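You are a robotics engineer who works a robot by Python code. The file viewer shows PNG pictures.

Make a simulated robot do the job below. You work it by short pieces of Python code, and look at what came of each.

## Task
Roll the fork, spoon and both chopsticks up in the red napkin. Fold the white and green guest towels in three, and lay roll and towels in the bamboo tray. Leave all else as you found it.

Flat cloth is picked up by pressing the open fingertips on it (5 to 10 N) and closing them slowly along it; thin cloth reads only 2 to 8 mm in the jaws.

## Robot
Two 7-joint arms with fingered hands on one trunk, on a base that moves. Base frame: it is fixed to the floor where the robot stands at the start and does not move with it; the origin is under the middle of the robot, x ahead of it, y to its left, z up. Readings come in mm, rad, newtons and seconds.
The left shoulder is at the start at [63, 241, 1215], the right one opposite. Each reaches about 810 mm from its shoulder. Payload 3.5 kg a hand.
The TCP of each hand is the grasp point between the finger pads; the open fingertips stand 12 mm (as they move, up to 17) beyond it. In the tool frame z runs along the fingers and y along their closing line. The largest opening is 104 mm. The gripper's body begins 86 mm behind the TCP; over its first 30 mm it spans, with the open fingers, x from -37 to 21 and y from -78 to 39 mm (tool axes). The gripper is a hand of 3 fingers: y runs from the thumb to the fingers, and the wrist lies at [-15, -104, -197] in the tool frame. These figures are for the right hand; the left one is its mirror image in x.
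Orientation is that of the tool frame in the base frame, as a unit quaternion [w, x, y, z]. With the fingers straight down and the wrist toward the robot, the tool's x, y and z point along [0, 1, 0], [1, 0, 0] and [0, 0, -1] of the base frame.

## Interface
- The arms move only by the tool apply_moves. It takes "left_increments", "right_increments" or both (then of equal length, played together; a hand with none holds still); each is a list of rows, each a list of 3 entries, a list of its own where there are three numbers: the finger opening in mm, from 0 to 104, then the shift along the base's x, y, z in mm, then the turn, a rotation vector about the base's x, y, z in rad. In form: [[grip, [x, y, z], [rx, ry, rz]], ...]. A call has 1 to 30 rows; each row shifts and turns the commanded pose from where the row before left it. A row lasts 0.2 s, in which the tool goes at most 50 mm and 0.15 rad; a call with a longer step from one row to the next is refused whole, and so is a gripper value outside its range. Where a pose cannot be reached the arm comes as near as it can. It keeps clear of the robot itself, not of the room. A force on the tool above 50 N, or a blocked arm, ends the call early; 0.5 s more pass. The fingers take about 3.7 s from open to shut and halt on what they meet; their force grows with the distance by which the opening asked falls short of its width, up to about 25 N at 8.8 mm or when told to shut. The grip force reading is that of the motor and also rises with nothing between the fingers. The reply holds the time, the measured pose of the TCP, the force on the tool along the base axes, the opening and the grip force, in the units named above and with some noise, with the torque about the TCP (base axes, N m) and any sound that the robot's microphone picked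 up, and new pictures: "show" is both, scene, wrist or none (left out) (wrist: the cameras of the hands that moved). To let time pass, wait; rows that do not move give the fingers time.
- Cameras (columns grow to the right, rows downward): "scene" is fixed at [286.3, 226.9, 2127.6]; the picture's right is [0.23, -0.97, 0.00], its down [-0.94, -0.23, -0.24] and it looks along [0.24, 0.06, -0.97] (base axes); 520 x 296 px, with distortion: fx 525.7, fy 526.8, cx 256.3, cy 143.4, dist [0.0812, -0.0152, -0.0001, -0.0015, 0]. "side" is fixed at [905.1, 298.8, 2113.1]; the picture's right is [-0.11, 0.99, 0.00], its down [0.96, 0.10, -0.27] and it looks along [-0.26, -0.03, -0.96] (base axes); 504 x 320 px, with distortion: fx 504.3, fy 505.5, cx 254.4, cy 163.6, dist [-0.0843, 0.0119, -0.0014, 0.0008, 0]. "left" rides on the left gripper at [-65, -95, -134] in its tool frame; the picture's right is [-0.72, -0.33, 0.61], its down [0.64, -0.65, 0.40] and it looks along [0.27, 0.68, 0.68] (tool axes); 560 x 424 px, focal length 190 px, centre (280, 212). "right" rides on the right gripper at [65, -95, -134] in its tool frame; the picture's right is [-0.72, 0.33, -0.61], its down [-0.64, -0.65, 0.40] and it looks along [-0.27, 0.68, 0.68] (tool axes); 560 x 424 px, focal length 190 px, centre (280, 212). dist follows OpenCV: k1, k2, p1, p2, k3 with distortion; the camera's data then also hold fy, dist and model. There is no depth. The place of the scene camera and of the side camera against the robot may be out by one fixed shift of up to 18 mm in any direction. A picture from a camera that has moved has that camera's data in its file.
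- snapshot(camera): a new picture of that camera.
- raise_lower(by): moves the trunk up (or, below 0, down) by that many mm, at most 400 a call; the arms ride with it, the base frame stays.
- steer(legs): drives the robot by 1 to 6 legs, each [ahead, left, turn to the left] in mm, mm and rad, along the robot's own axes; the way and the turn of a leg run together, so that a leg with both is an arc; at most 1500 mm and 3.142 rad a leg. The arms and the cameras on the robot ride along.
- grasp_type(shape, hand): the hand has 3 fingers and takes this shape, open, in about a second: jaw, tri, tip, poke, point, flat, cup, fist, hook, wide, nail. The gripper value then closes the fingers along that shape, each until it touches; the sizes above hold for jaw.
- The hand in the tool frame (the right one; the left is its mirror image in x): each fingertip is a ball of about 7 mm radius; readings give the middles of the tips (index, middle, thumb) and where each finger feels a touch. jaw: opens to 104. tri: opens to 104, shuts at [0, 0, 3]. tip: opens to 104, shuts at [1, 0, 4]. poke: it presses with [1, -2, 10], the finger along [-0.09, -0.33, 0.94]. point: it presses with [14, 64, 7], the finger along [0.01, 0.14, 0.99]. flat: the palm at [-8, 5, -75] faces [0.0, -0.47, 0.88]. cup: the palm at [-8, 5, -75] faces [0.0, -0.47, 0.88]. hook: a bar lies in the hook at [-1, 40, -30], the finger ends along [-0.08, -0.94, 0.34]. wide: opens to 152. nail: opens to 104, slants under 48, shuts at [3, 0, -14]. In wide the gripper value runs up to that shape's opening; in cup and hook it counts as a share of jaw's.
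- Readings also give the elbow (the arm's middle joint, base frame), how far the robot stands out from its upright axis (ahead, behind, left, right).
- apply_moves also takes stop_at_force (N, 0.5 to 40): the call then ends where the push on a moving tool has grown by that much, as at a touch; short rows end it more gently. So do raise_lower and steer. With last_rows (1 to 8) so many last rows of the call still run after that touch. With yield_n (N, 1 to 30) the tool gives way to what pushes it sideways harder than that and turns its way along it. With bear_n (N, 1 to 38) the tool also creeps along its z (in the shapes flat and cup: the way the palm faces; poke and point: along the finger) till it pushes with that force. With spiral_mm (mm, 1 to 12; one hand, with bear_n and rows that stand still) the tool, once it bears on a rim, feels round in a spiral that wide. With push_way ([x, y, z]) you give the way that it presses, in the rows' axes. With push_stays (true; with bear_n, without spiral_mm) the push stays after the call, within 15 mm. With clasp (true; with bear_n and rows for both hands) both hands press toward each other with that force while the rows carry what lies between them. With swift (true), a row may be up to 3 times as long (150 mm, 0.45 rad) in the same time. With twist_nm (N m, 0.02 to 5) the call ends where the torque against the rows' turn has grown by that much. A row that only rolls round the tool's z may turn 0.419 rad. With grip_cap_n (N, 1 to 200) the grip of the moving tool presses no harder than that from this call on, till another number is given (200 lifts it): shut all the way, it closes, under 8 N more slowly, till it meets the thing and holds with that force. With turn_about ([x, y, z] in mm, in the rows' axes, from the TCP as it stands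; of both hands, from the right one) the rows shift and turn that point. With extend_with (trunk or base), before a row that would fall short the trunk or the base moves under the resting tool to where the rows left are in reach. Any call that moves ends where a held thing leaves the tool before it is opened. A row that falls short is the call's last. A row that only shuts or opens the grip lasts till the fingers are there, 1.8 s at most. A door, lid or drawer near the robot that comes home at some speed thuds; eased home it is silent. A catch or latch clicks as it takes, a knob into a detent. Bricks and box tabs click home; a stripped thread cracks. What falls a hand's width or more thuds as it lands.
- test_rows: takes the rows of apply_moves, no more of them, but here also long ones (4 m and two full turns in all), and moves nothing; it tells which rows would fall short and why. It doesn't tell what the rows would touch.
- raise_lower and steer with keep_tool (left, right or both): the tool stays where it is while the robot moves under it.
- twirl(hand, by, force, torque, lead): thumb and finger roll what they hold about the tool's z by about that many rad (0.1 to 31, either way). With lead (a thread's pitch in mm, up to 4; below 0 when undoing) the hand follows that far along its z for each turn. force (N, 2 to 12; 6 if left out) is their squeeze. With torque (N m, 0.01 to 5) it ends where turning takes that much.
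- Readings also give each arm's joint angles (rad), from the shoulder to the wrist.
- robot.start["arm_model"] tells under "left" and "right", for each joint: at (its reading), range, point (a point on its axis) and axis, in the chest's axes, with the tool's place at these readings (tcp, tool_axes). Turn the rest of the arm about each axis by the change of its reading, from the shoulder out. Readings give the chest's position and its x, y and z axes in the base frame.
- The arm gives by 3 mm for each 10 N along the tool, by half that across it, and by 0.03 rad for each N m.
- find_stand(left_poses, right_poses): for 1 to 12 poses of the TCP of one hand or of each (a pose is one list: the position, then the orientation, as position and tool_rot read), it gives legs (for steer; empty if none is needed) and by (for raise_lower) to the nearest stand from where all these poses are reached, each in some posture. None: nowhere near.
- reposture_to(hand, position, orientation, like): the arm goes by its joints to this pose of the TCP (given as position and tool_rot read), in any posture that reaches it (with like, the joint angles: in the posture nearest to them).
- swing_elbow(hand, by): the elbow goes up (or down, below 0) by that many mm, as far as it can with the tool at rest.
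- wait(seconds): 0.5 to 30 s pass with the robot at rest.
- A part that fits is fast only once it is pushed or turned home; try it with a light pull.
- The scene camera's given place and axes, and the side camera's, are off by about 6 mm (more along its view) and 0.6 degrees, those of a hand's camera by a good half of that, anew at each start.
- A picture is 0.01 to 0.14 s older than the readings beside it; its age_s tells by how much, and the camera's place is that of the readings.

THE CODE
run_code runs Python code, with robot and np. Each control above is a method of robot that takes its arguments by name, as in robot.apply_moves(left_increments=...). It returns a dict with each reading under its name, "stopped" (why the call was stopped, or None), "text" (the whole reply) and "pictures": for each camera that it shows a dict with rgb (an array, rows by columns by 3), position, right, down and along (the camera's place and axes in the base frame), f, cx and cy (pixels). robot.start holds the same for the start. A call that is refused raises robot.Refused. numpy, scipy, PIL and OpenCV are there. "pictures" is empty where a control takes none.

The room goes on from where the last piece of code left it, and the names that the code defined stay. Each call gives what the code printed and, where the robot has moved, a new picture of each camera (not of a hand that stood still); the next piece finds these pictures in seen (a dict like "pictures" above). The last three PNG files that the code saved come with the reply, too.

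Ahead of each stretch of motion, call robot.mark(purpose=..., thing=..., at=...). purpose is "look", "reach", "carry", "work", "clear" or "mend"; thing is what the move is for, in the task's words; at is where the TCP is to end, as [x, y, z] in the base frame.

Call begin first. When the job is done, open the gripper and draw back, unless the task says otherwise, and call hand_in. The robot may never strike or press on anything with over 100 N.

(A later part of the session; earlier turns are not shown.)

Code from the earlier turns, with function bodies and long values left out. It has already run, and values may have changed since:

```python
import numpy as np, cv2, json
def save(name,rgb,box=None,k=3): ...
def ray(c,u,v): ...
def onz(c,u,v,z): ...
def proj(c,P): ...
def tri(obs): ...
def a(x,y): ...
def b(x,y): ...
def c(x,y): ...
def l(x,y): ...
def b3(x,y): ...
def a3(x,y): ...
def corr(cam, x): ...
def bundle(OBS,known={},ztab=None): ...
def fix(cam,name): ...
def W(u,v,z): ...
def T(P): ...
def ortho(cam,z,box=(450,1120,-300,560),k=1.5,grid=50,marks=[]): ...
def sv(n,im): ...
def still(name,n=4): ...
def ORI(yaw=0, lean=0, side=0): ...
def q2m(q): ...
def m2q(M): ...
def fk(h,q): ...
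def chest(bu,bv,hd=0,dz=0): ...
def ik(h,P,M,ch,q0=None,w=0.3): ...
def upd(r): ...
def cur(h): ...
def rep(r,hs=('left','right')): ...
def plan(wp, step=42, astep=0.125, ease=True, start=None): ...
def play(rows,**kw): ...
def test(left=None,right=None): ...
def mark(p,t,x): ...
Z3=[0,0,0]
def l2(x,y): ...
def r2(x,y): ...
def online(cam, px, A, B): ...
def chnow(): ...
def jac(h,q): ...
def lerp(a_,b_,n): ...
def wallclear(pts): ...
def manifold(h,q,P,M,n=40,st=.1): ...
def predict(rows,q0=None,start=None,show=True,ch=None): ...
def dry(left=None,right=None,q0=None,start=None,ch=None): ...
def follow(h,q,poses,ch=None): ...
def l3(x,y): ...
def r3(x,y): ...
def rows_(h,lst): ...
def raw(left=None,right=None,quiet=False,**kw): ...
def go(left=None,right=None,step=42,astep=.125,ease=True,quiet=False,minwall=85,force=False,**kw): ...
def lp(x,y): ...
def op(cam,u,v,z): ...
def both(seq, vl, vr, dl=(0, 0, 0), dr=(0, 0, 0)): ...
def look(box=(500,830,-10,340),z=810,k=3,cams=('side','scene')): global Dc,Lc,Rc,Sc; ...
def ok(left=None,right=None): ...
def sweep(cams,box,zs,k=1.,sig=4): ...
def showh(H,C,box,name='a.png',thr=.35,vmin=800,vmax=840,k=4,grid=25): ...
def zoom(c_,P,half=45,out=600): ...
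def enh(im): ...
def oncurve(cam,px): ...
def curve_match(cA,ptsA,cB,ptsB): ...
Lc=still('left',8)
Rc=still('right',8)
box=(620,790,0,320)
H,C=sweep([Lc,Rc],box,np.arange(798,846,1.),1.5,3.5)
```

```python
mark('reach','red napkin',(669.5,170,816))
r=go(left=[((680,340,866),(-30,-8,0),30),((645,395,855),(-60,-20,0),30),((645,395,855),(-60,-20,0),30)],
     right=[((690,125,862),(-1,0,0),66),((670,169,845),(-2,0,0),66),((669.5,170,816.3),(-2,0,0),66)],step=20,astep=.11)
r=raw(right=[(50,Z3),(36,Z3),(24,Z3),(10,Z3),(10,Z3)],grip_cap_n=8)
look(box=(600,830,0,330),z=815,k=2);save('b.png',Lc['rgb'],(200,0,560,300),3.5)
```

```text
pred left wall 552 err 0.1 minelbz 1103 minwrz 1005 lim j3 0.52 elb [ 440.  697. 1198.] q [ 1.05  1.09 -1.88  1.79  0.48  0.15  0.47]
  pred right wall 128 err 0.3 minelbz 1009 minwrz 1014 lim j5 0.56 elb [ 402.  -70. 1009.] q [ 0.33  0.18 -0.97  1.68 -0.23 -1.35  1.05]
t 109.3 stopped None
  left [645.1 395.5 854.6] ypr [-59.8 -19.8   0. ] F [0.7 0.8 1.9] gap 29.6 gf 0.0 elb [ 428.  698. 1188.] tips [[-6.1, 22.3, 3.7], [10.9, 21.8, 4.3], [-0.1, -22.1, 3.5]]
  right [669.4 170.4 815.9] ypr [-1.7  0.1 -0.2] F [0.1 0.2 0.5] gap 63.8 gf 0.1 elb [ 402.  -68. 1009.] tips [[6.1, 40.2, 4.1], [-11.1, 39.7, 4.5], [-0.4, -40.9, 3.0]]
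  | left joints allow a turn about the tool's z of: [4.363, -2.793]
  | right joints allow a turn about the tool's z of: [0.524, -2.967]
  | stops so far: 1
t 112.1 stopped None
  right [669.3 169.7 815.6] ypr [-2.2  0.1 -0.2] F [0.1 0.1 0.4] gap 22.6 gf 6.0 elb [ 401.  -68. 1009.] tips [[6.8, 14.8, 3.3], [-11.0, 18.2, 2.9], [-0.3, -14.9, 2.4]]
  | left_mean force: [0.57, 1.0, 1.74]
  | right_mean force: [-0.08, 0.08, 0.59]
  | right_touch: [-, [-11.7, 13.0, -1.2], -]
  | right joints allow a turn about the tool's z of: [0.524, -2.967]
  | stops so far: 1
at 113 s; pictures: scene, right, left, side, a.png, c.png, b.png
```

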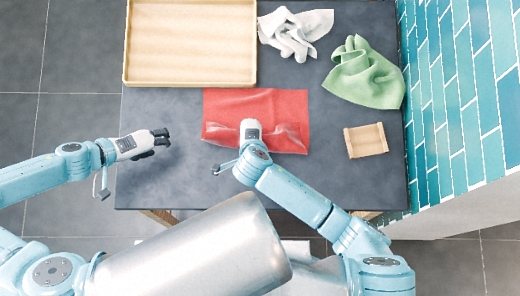

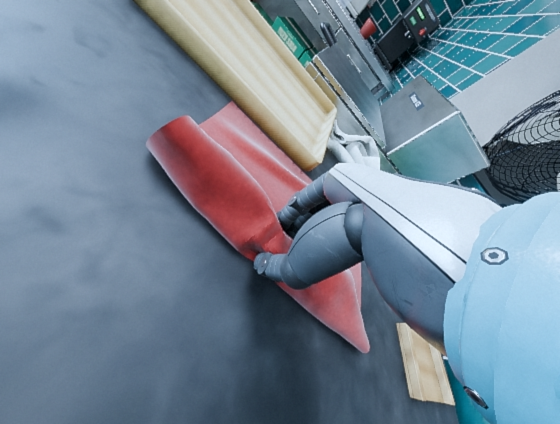

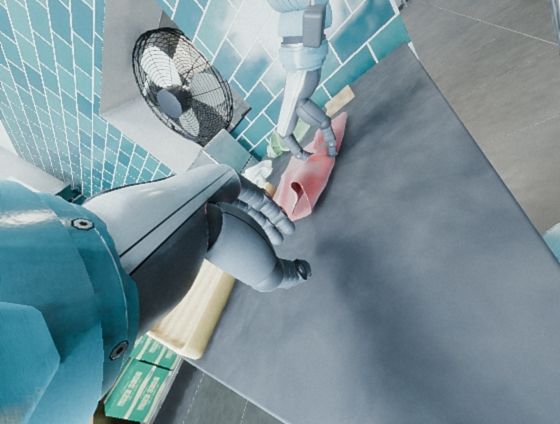

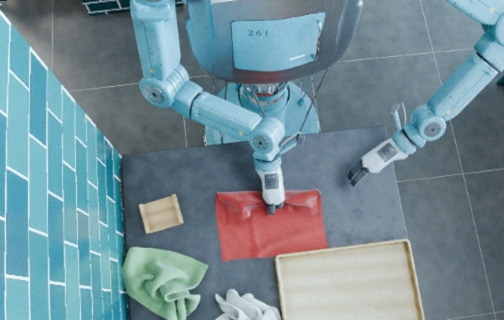

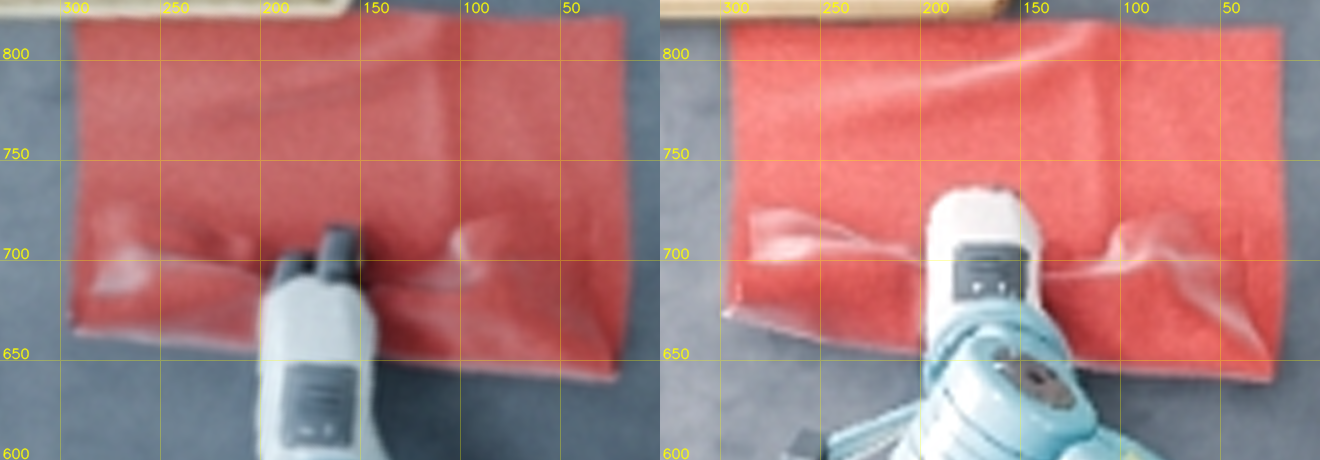

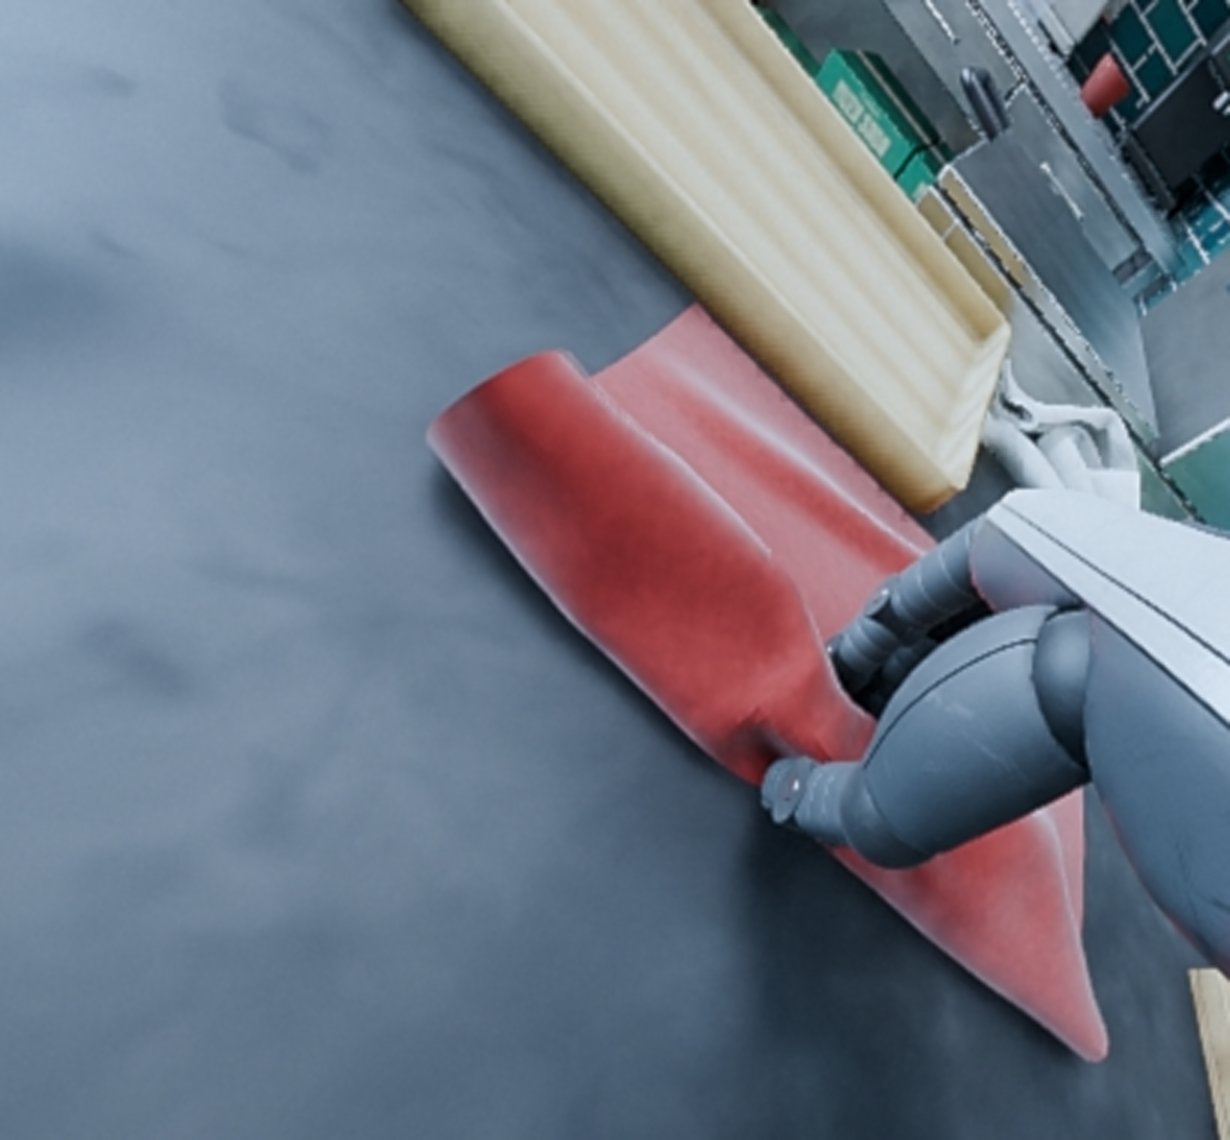

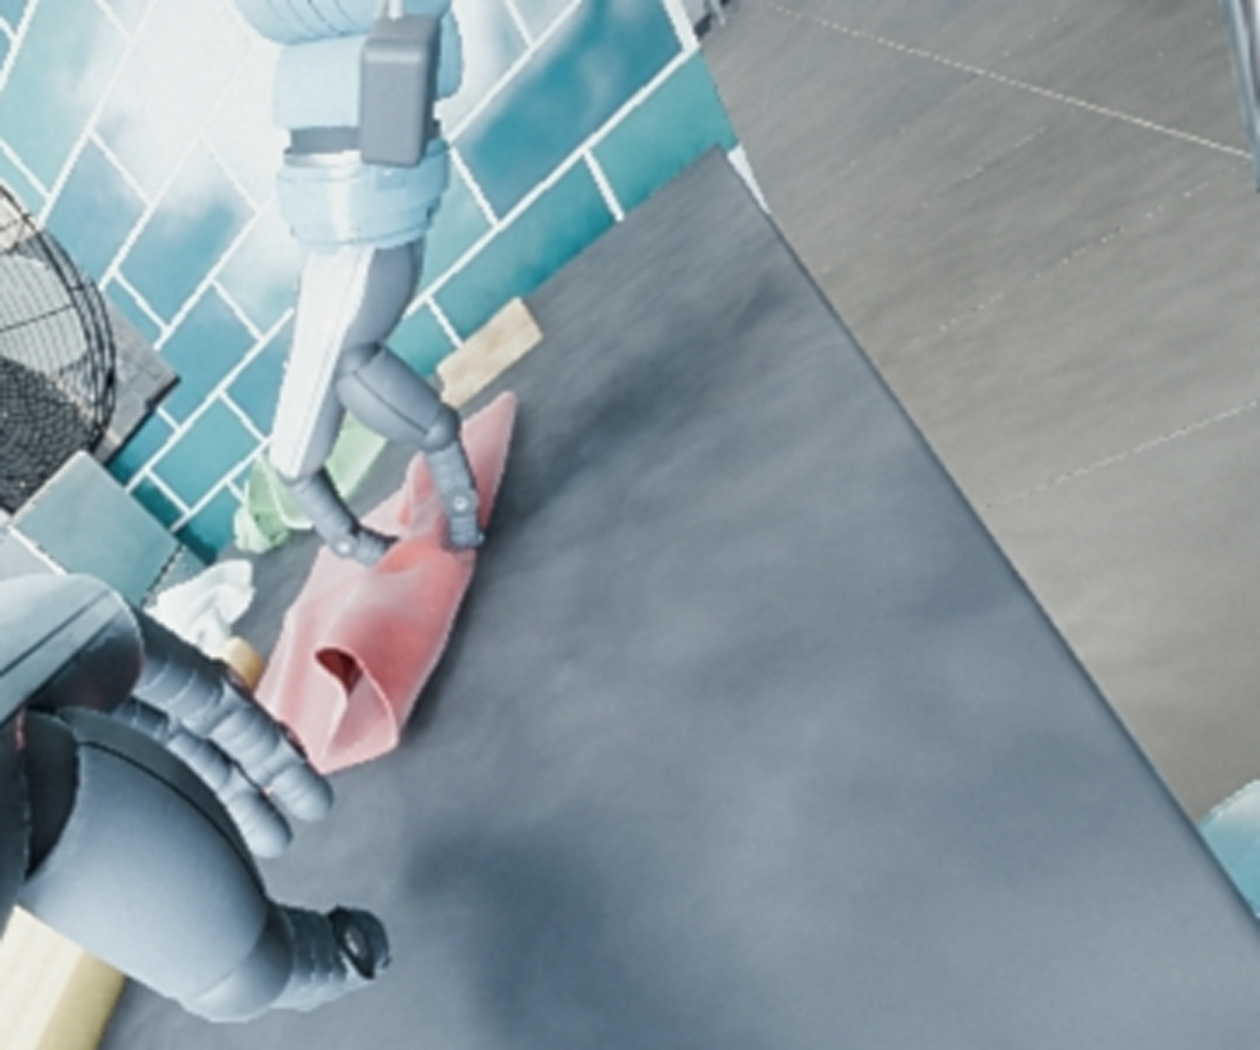

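```python
def endview(name='b.png',P=(660,290,820),half=55):
    z_,o_=zoom(Lc,P,half,900);sv(name,enh(z_))
mark('work','red napkin',(605,170,850))
r=go(right=[((625,169,818),(-1,0,0),10),((597,168,826),(0,8,0),10),((603,168,850),(0,35,0),10)],step=12,astep=.08)
look(box=(550,830,0,330),z=825,k=2);endview(P=(600,280,830),half=70)
```

```text
pred right wall 192 err 0.2 minelbz 1002 minwrz 1013 lim j5 0.18 elb [ 434.  -40. 1020.] q [ 0.43  0.07 -0.77  1.64  0.28 -1.83  0.8 ]
t 116.6 stopped None
  right [603.5 168.4 850.7] ypr [ 0.5 35.2  0.4] F [-1.4  0.2 -0.6] gap 14.8 gf 8.2 elb [ 459.  -65. 1035.] tips [[6.5, 11.2, 2.5], [-11.9, 13.0, 2.9], [0.0, -10.0, 0.8]]
  | right_touch: [[6.3, 5.6, -0.2], -, [0.6, -2.1, 0.3]]
  | right joints allow a turn about the tool's z of: [1.571, -2.094]
  | stops so far: 1
at 118 s; pictures: scene, right, side, a.png, c.png, b.png
```

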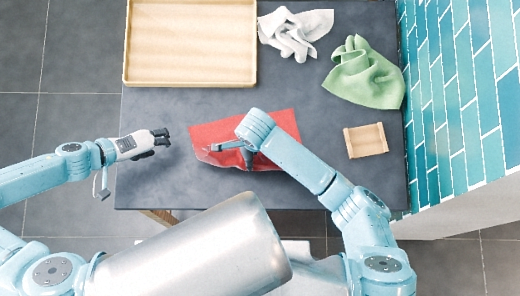

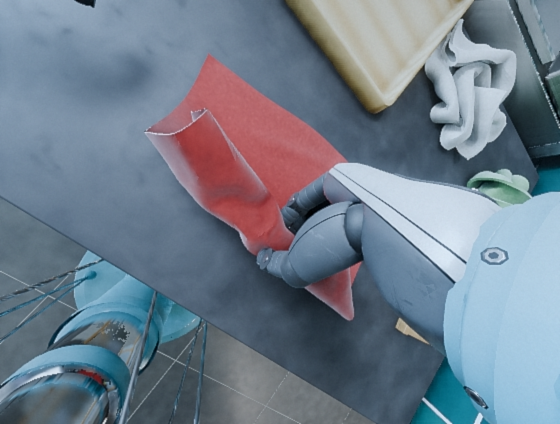

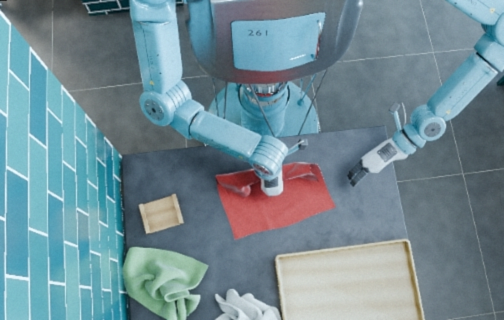

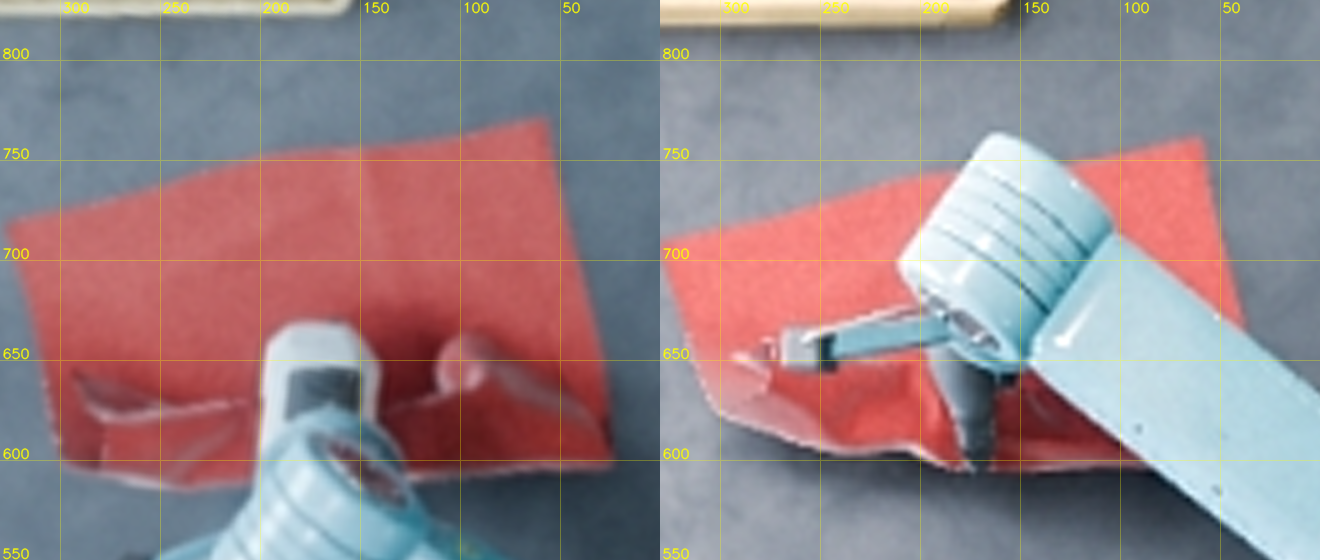

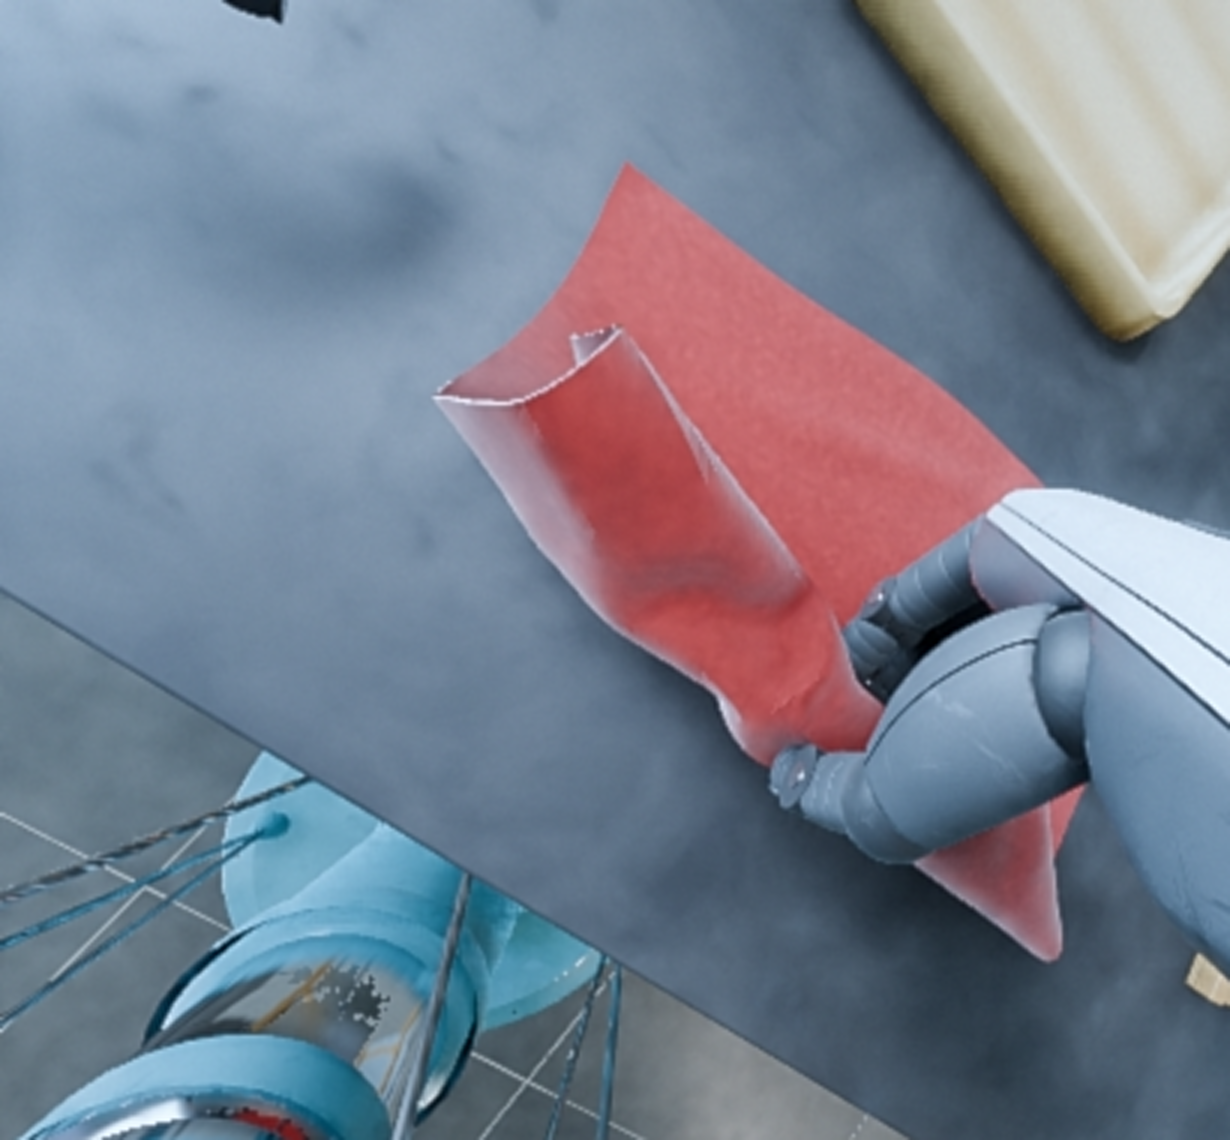

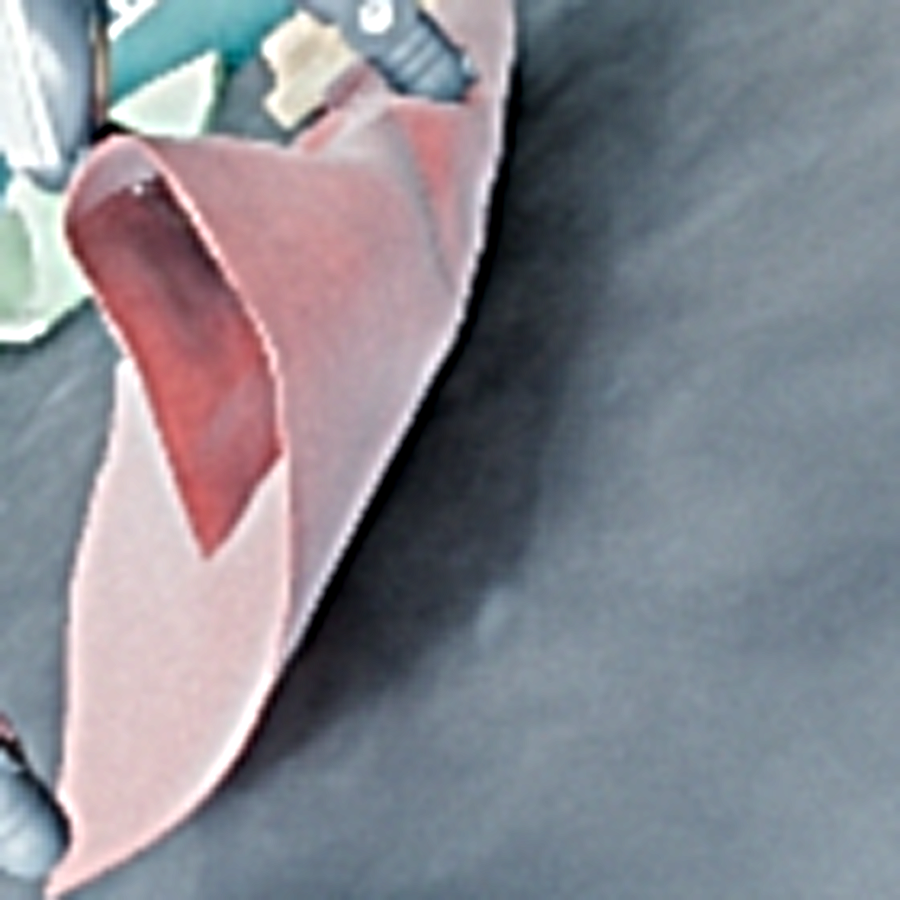

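```python
Dc=still('side',6);Sc=still('scene',6);Lc=still('left',4);Rc=still('right',4)
z1,o1=zoom(Dc,(630,170,830),75,1200);sv('a.png',enh(z1)[300:900]);print(o1)
z2,o2=zoom(Lc,(610,230,840),110,1100);sv('b.png',enh(z2));print(o2)
z3,o3=zoom(Rc,(610,200,850),150,1200);sv('c.png',enh(z3));print(o3)
```

```text
(196, 106, 8.0)
(235, 34, 5.0)
(98, 71, 4.0)
at 118 s; pictures: a.png, b.png, c.png
```

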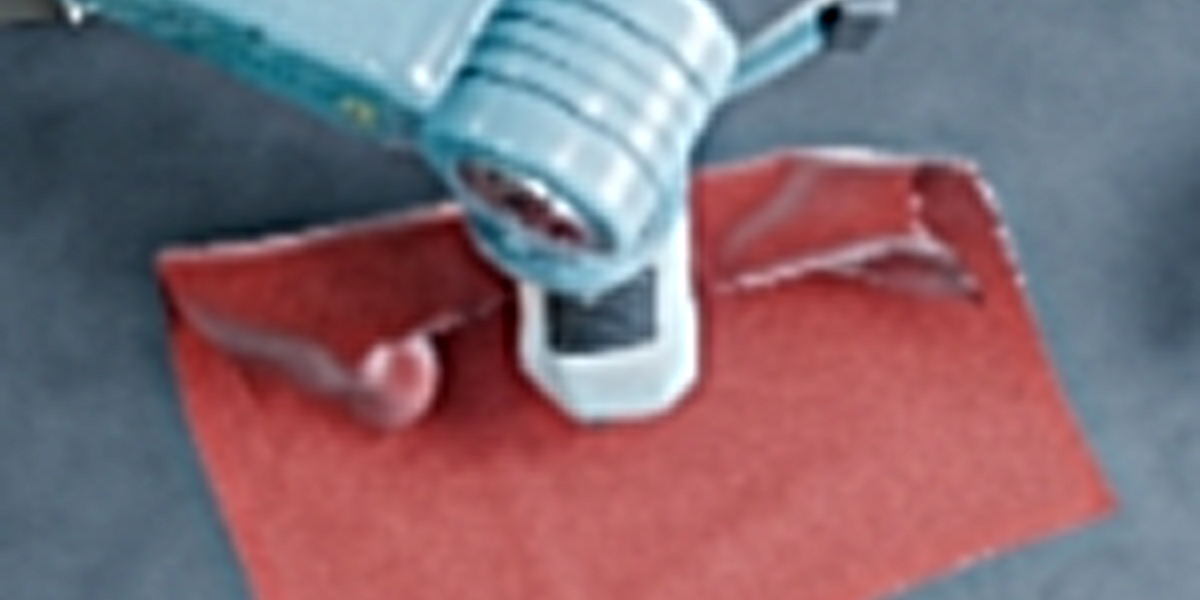

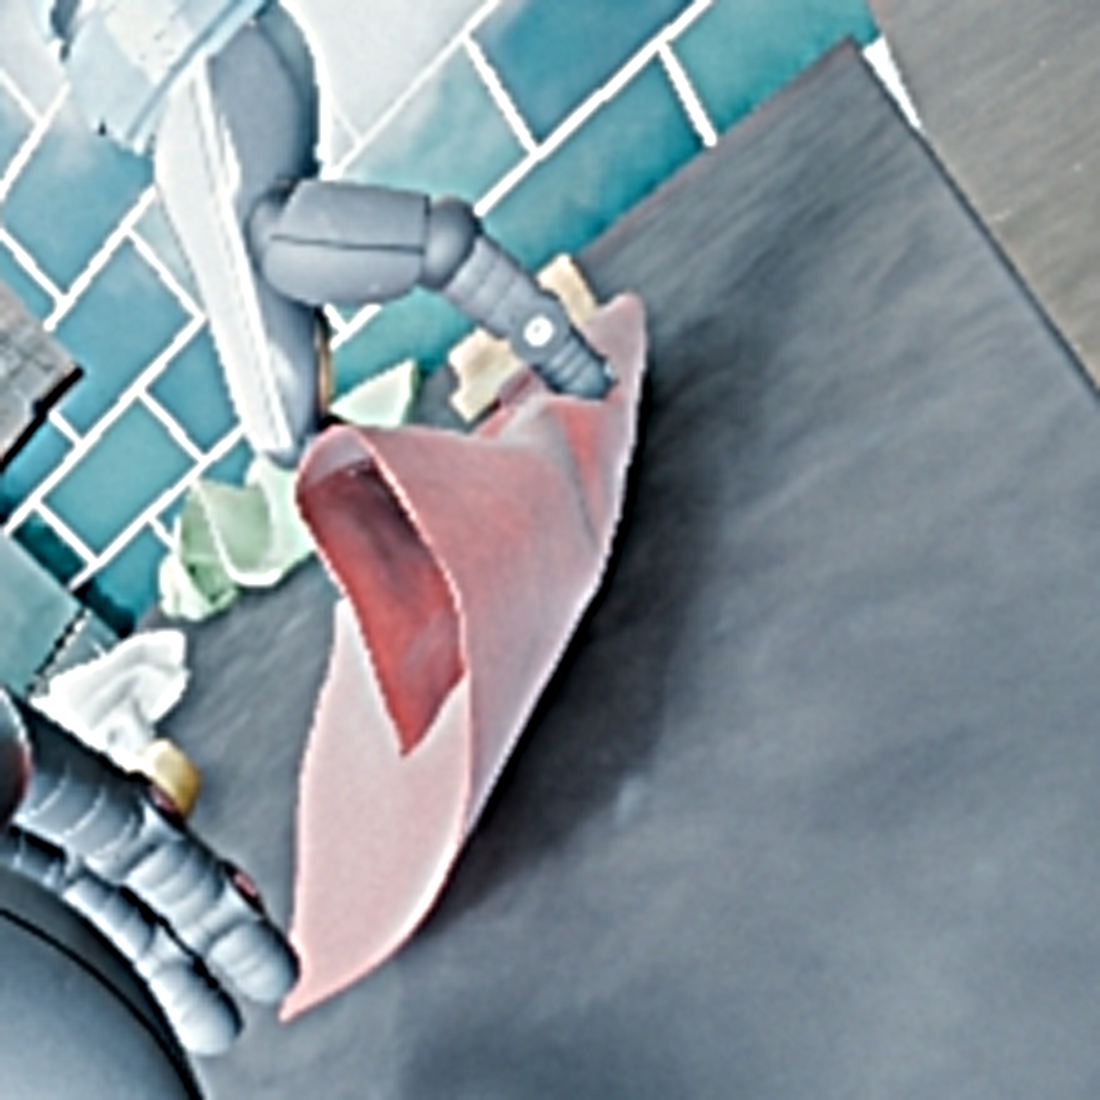

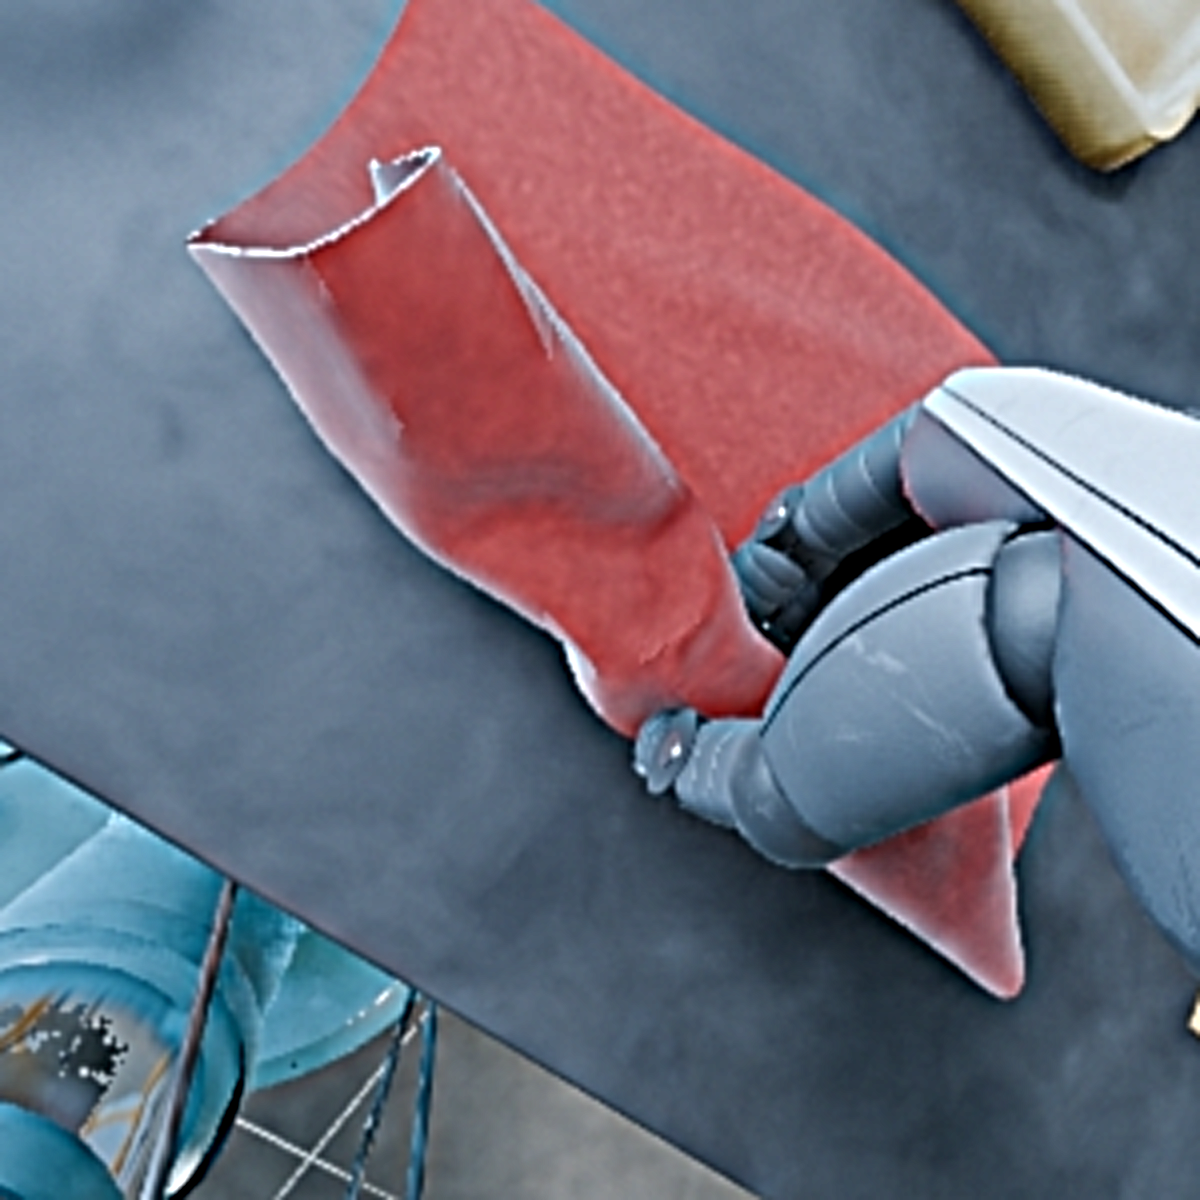

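```python
def zp(c_,o,x,y): return (c_,o[0]+(x+.5)/o[2]-.5,o[1]+(y+.5)/o[2]-.5)
def t3(nm,*obs): X,e_=tri(list(obs));print(nm,T(X).round(1),e_);return T(X)
t3('flap corner',zp(Lc,o2,405,755),zp(Rc,o3,373,160),zp(Dc,o1,980,600))
t3('arch top',zp(Lc,o2,340,428),zp(Rc,o3,425,160),zp(Dc,o1,918,528))
t3('tail corner',zp(Lc,o2,281,1022),(Rc,627/3,162/3),zp(Dc,o1,1118,810))
t3('right end',zp(Lc,o2,630,295),zp(Rc,o3,1012,995),zp(Dc,o1,158,560))
curve_match(Rc,[zp(Rc,o3,x,y)[1:] for x,y in[(190,242),(290,253),(350,225),(400,185),(437,150)]],Lc,[zp(Lc,o2,x,y)[1:] for x,y in[(400,950),(455,870),(467,750),(462,620),(420,530),(375,450),(345,428),(310,445),(297,490),(345,600),(405,755)]])
```

```text
flap corner [647.8 291.6 841. ] [0.7, 1.4, 1.0]
arch top [631.8 261.8 908.1] [10.4, 4.6, 6.2]
tail corner [714.8 332.1 801.7] [0.2, 0.3, 0.2]
right end [598.5  24.2 828.7] [0.8, 0.8, 0.6]
[145. 131.] [610.65 284.54 885.08] [0.0, 0.0]
[170. 134.] [616.4  267.5  906.02] [0.0, 0.0]
[185. 127.] [623.52 264.15 909.2 ] [0.0, 0.0]
[198. 117.] [631.91 264.08 907.41] [0.0, 0.0]
[207. 108.] [675.26 301.49 793.81] [0.2, 0.2]
at 118 s; pictures: none, as the robot has not moved
```

```python
mark('work','red napkin',(606,166,853))
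r=go(right=[((606,166,853),(6,72,0),5)],step=12,astep=.08,grip_cap_n=10)
look(box=(550,830,0,350),z=835,k=2);endview(P=(610,240,840),half=110)
```

```text
pred right wall 179 err 0.0 minelbz 1037 minwrz 1013 lim j5 0.12 elb [ 536.   33. 1109.] q [ 0.88 -0.17 -0.83  0.56  0.77 -1.85  0.48]
t 120.3 stopped None
  right [605.2 166.5 853.1] ypr [ 4.9 71.8 -1.2] F [-1.2 -1.2  1.1] gap 12.3 gf 9.6 elb [ 548.   20. 1121.] tips [[6.5, 11.2, 2.5], [-11.8, 12.5, 3.4], [-0.4, -10.2, 2.0]]
  | right_touch: [[4.3, 5.0, 0.7], [-11.9, 9.4, 0.6], [0.8, -2.1, 1.2]]
  | right joints allow a turn about the tool's z of: [0.349, -0.698]
  | stops so far: 1
at 121 s; pictures: scene, right, side, a.png, c.png, b.png
```

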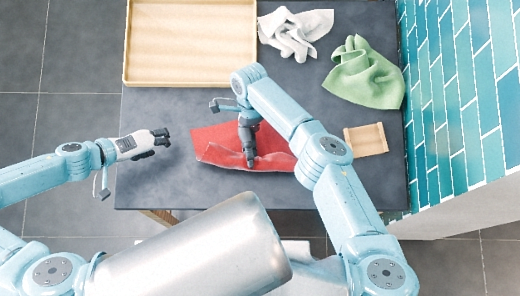

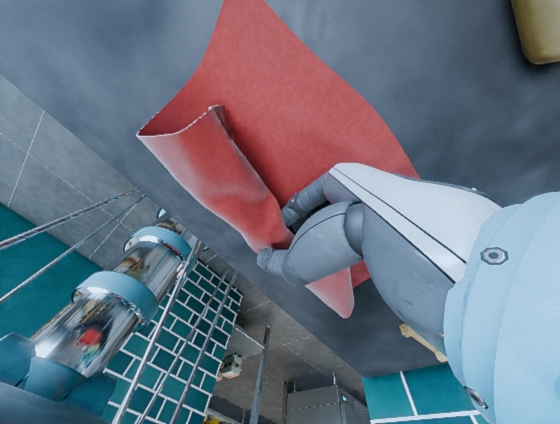

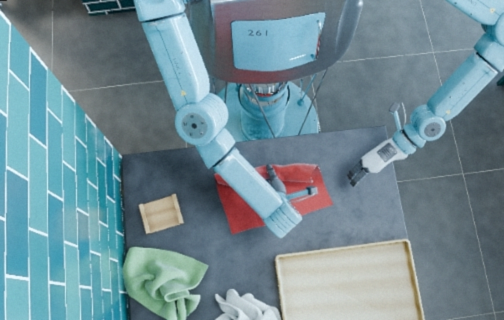

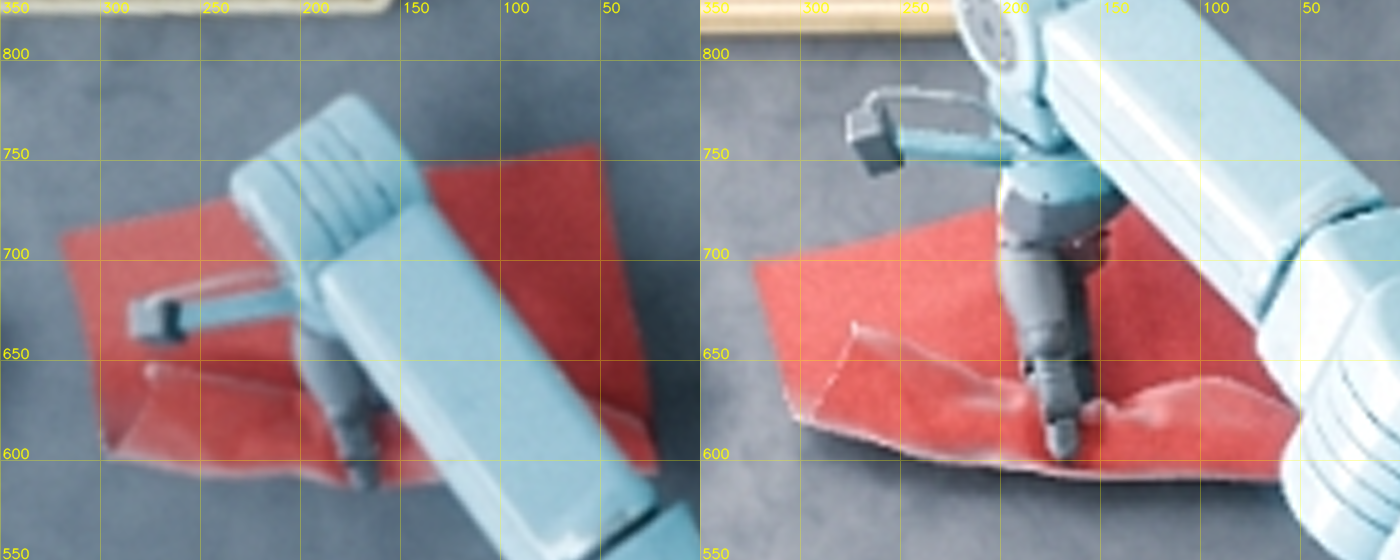

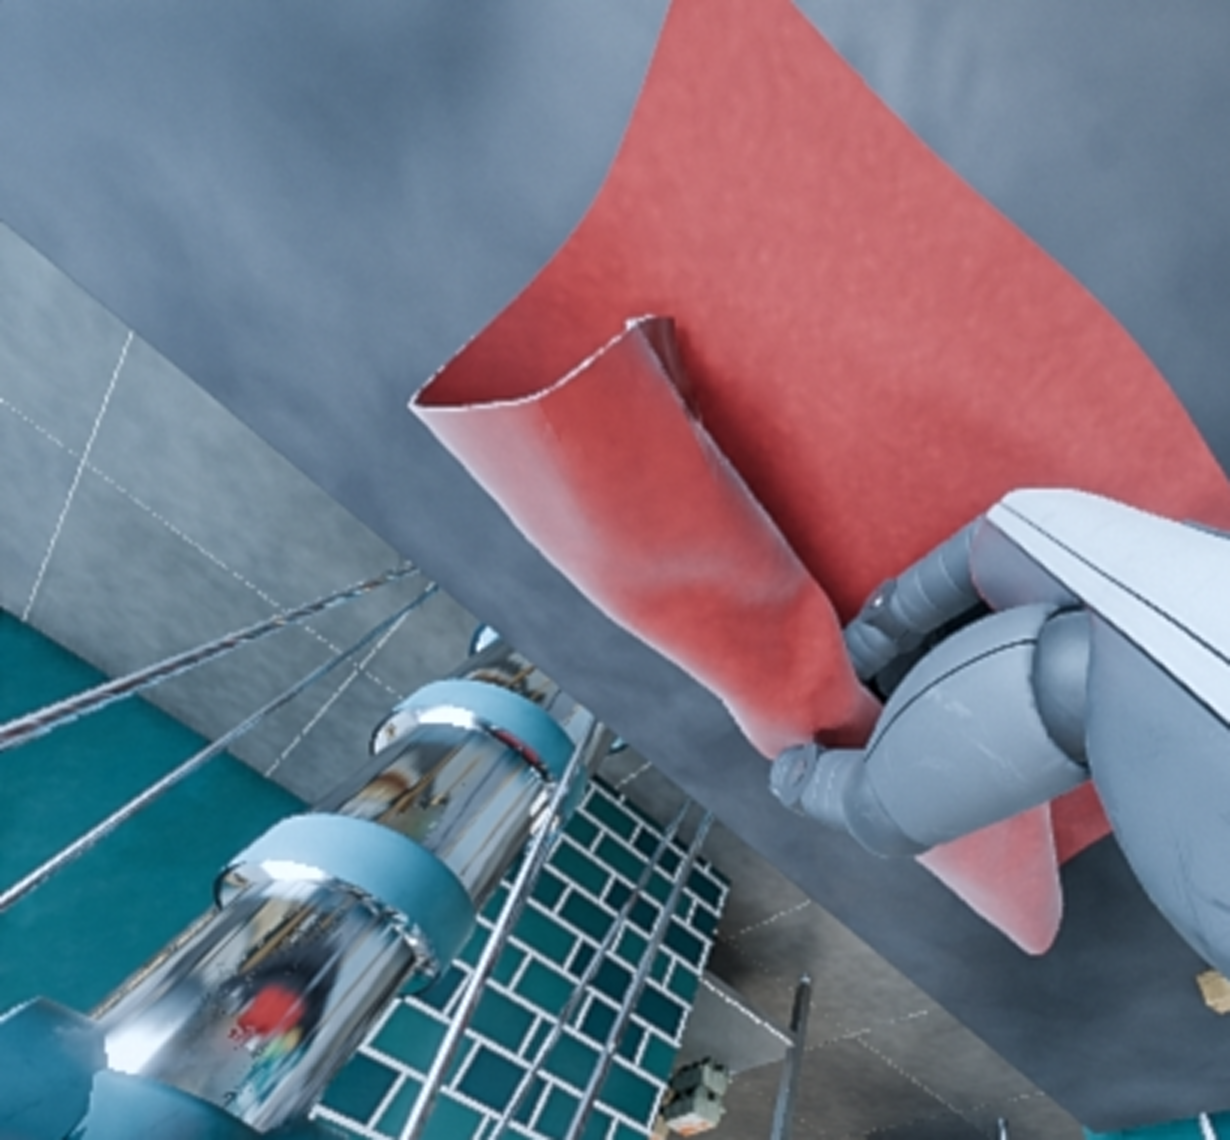

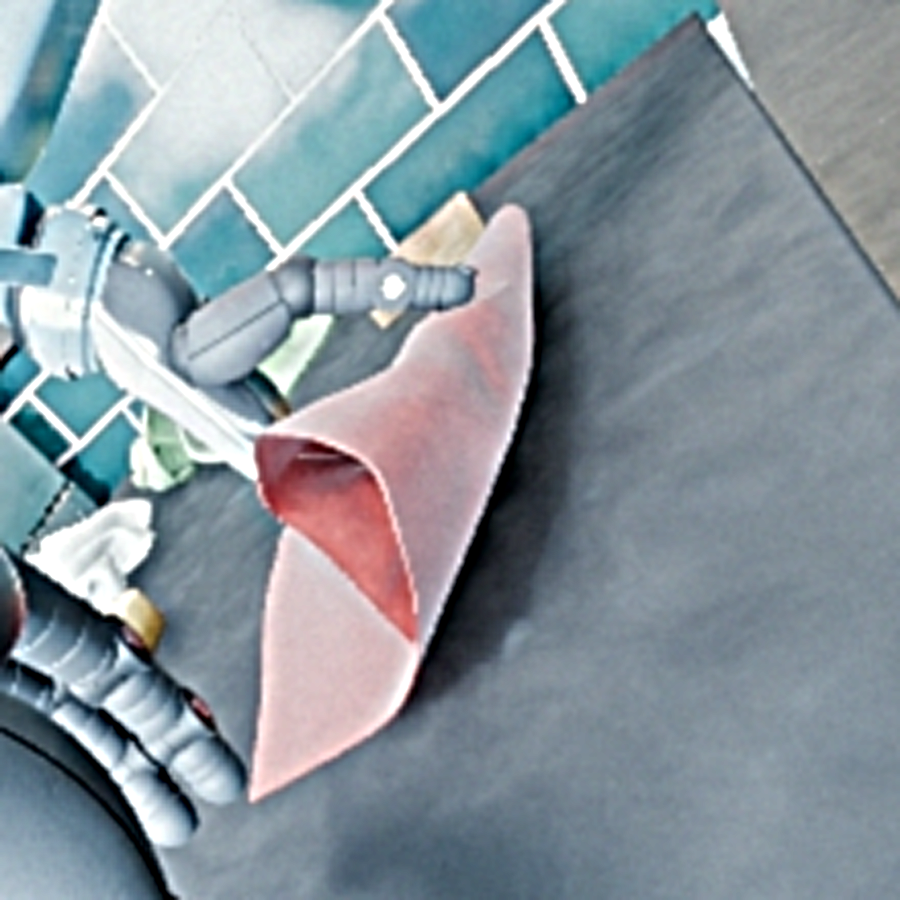

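```python
Dc=still('side',4);Sc=still('scene',4);Lc=still('left',6);Rc=still('right',4)
z2,o2=zoom(Lc,(625,280,845),45,1080);sv('b.png',enh(z2));print(o2)
box=(570,690,10,320)
H,C=sweep([Rc,Sc],box,np.arange(800,900,2.),1.,5);showh(H,C,box,vmax=900,thr=.25)
sv('c.png',np.vstack([ortho(c_,862,box,4,25) for c_ in(Rc,Sc)]))
Lp=[(235+(x+.5)/(900/220)-.5,0) for x in[0]]
_,oe=zoom(Lc,(610,240,840),110,900)
curve_match(Rc,[(x/3,y/3) for x,y in[(570,240),(490,325),(412,402),(480,405),(550,388),(600,355),(635,325)]],Lc,[zp(Lc,oe,x,y)[1:] for x,y in[(250,802),(395,715),(416,660),(412,590),(395,520),(372,465),(320,440),(262,435),(257,480),(275,515)]])
t3('right end',zp(Lc,oe,515,205),(Rc,1042/3,953/3))
```

```text
(284, 124, 12.0)
[190.  80.] [637.8  307.82 810.49] [0.0, 0.0]
[163. 108.] [618.67 299.4  838.71] [0.0, 0.0]
[137. 134.] [610.77 289.32 870.  ] [0.0, 0.0]
[160. 135.] [632.79 273.56 886.87] [0.0, 0.0]
[183. 129.] [621.53 279.92 844.44] [0.1, 0.1]
[200. 118.] [652.05 266.82 879.48] [0.0, 0.0]
[212. 108.] [636.55 283.73 811.63] [0.1, 0.1]
right end [596.3  11.6 832. ] [1.1, 1.1]
at 121 s; pictures: b.png, a.png, c.png
```

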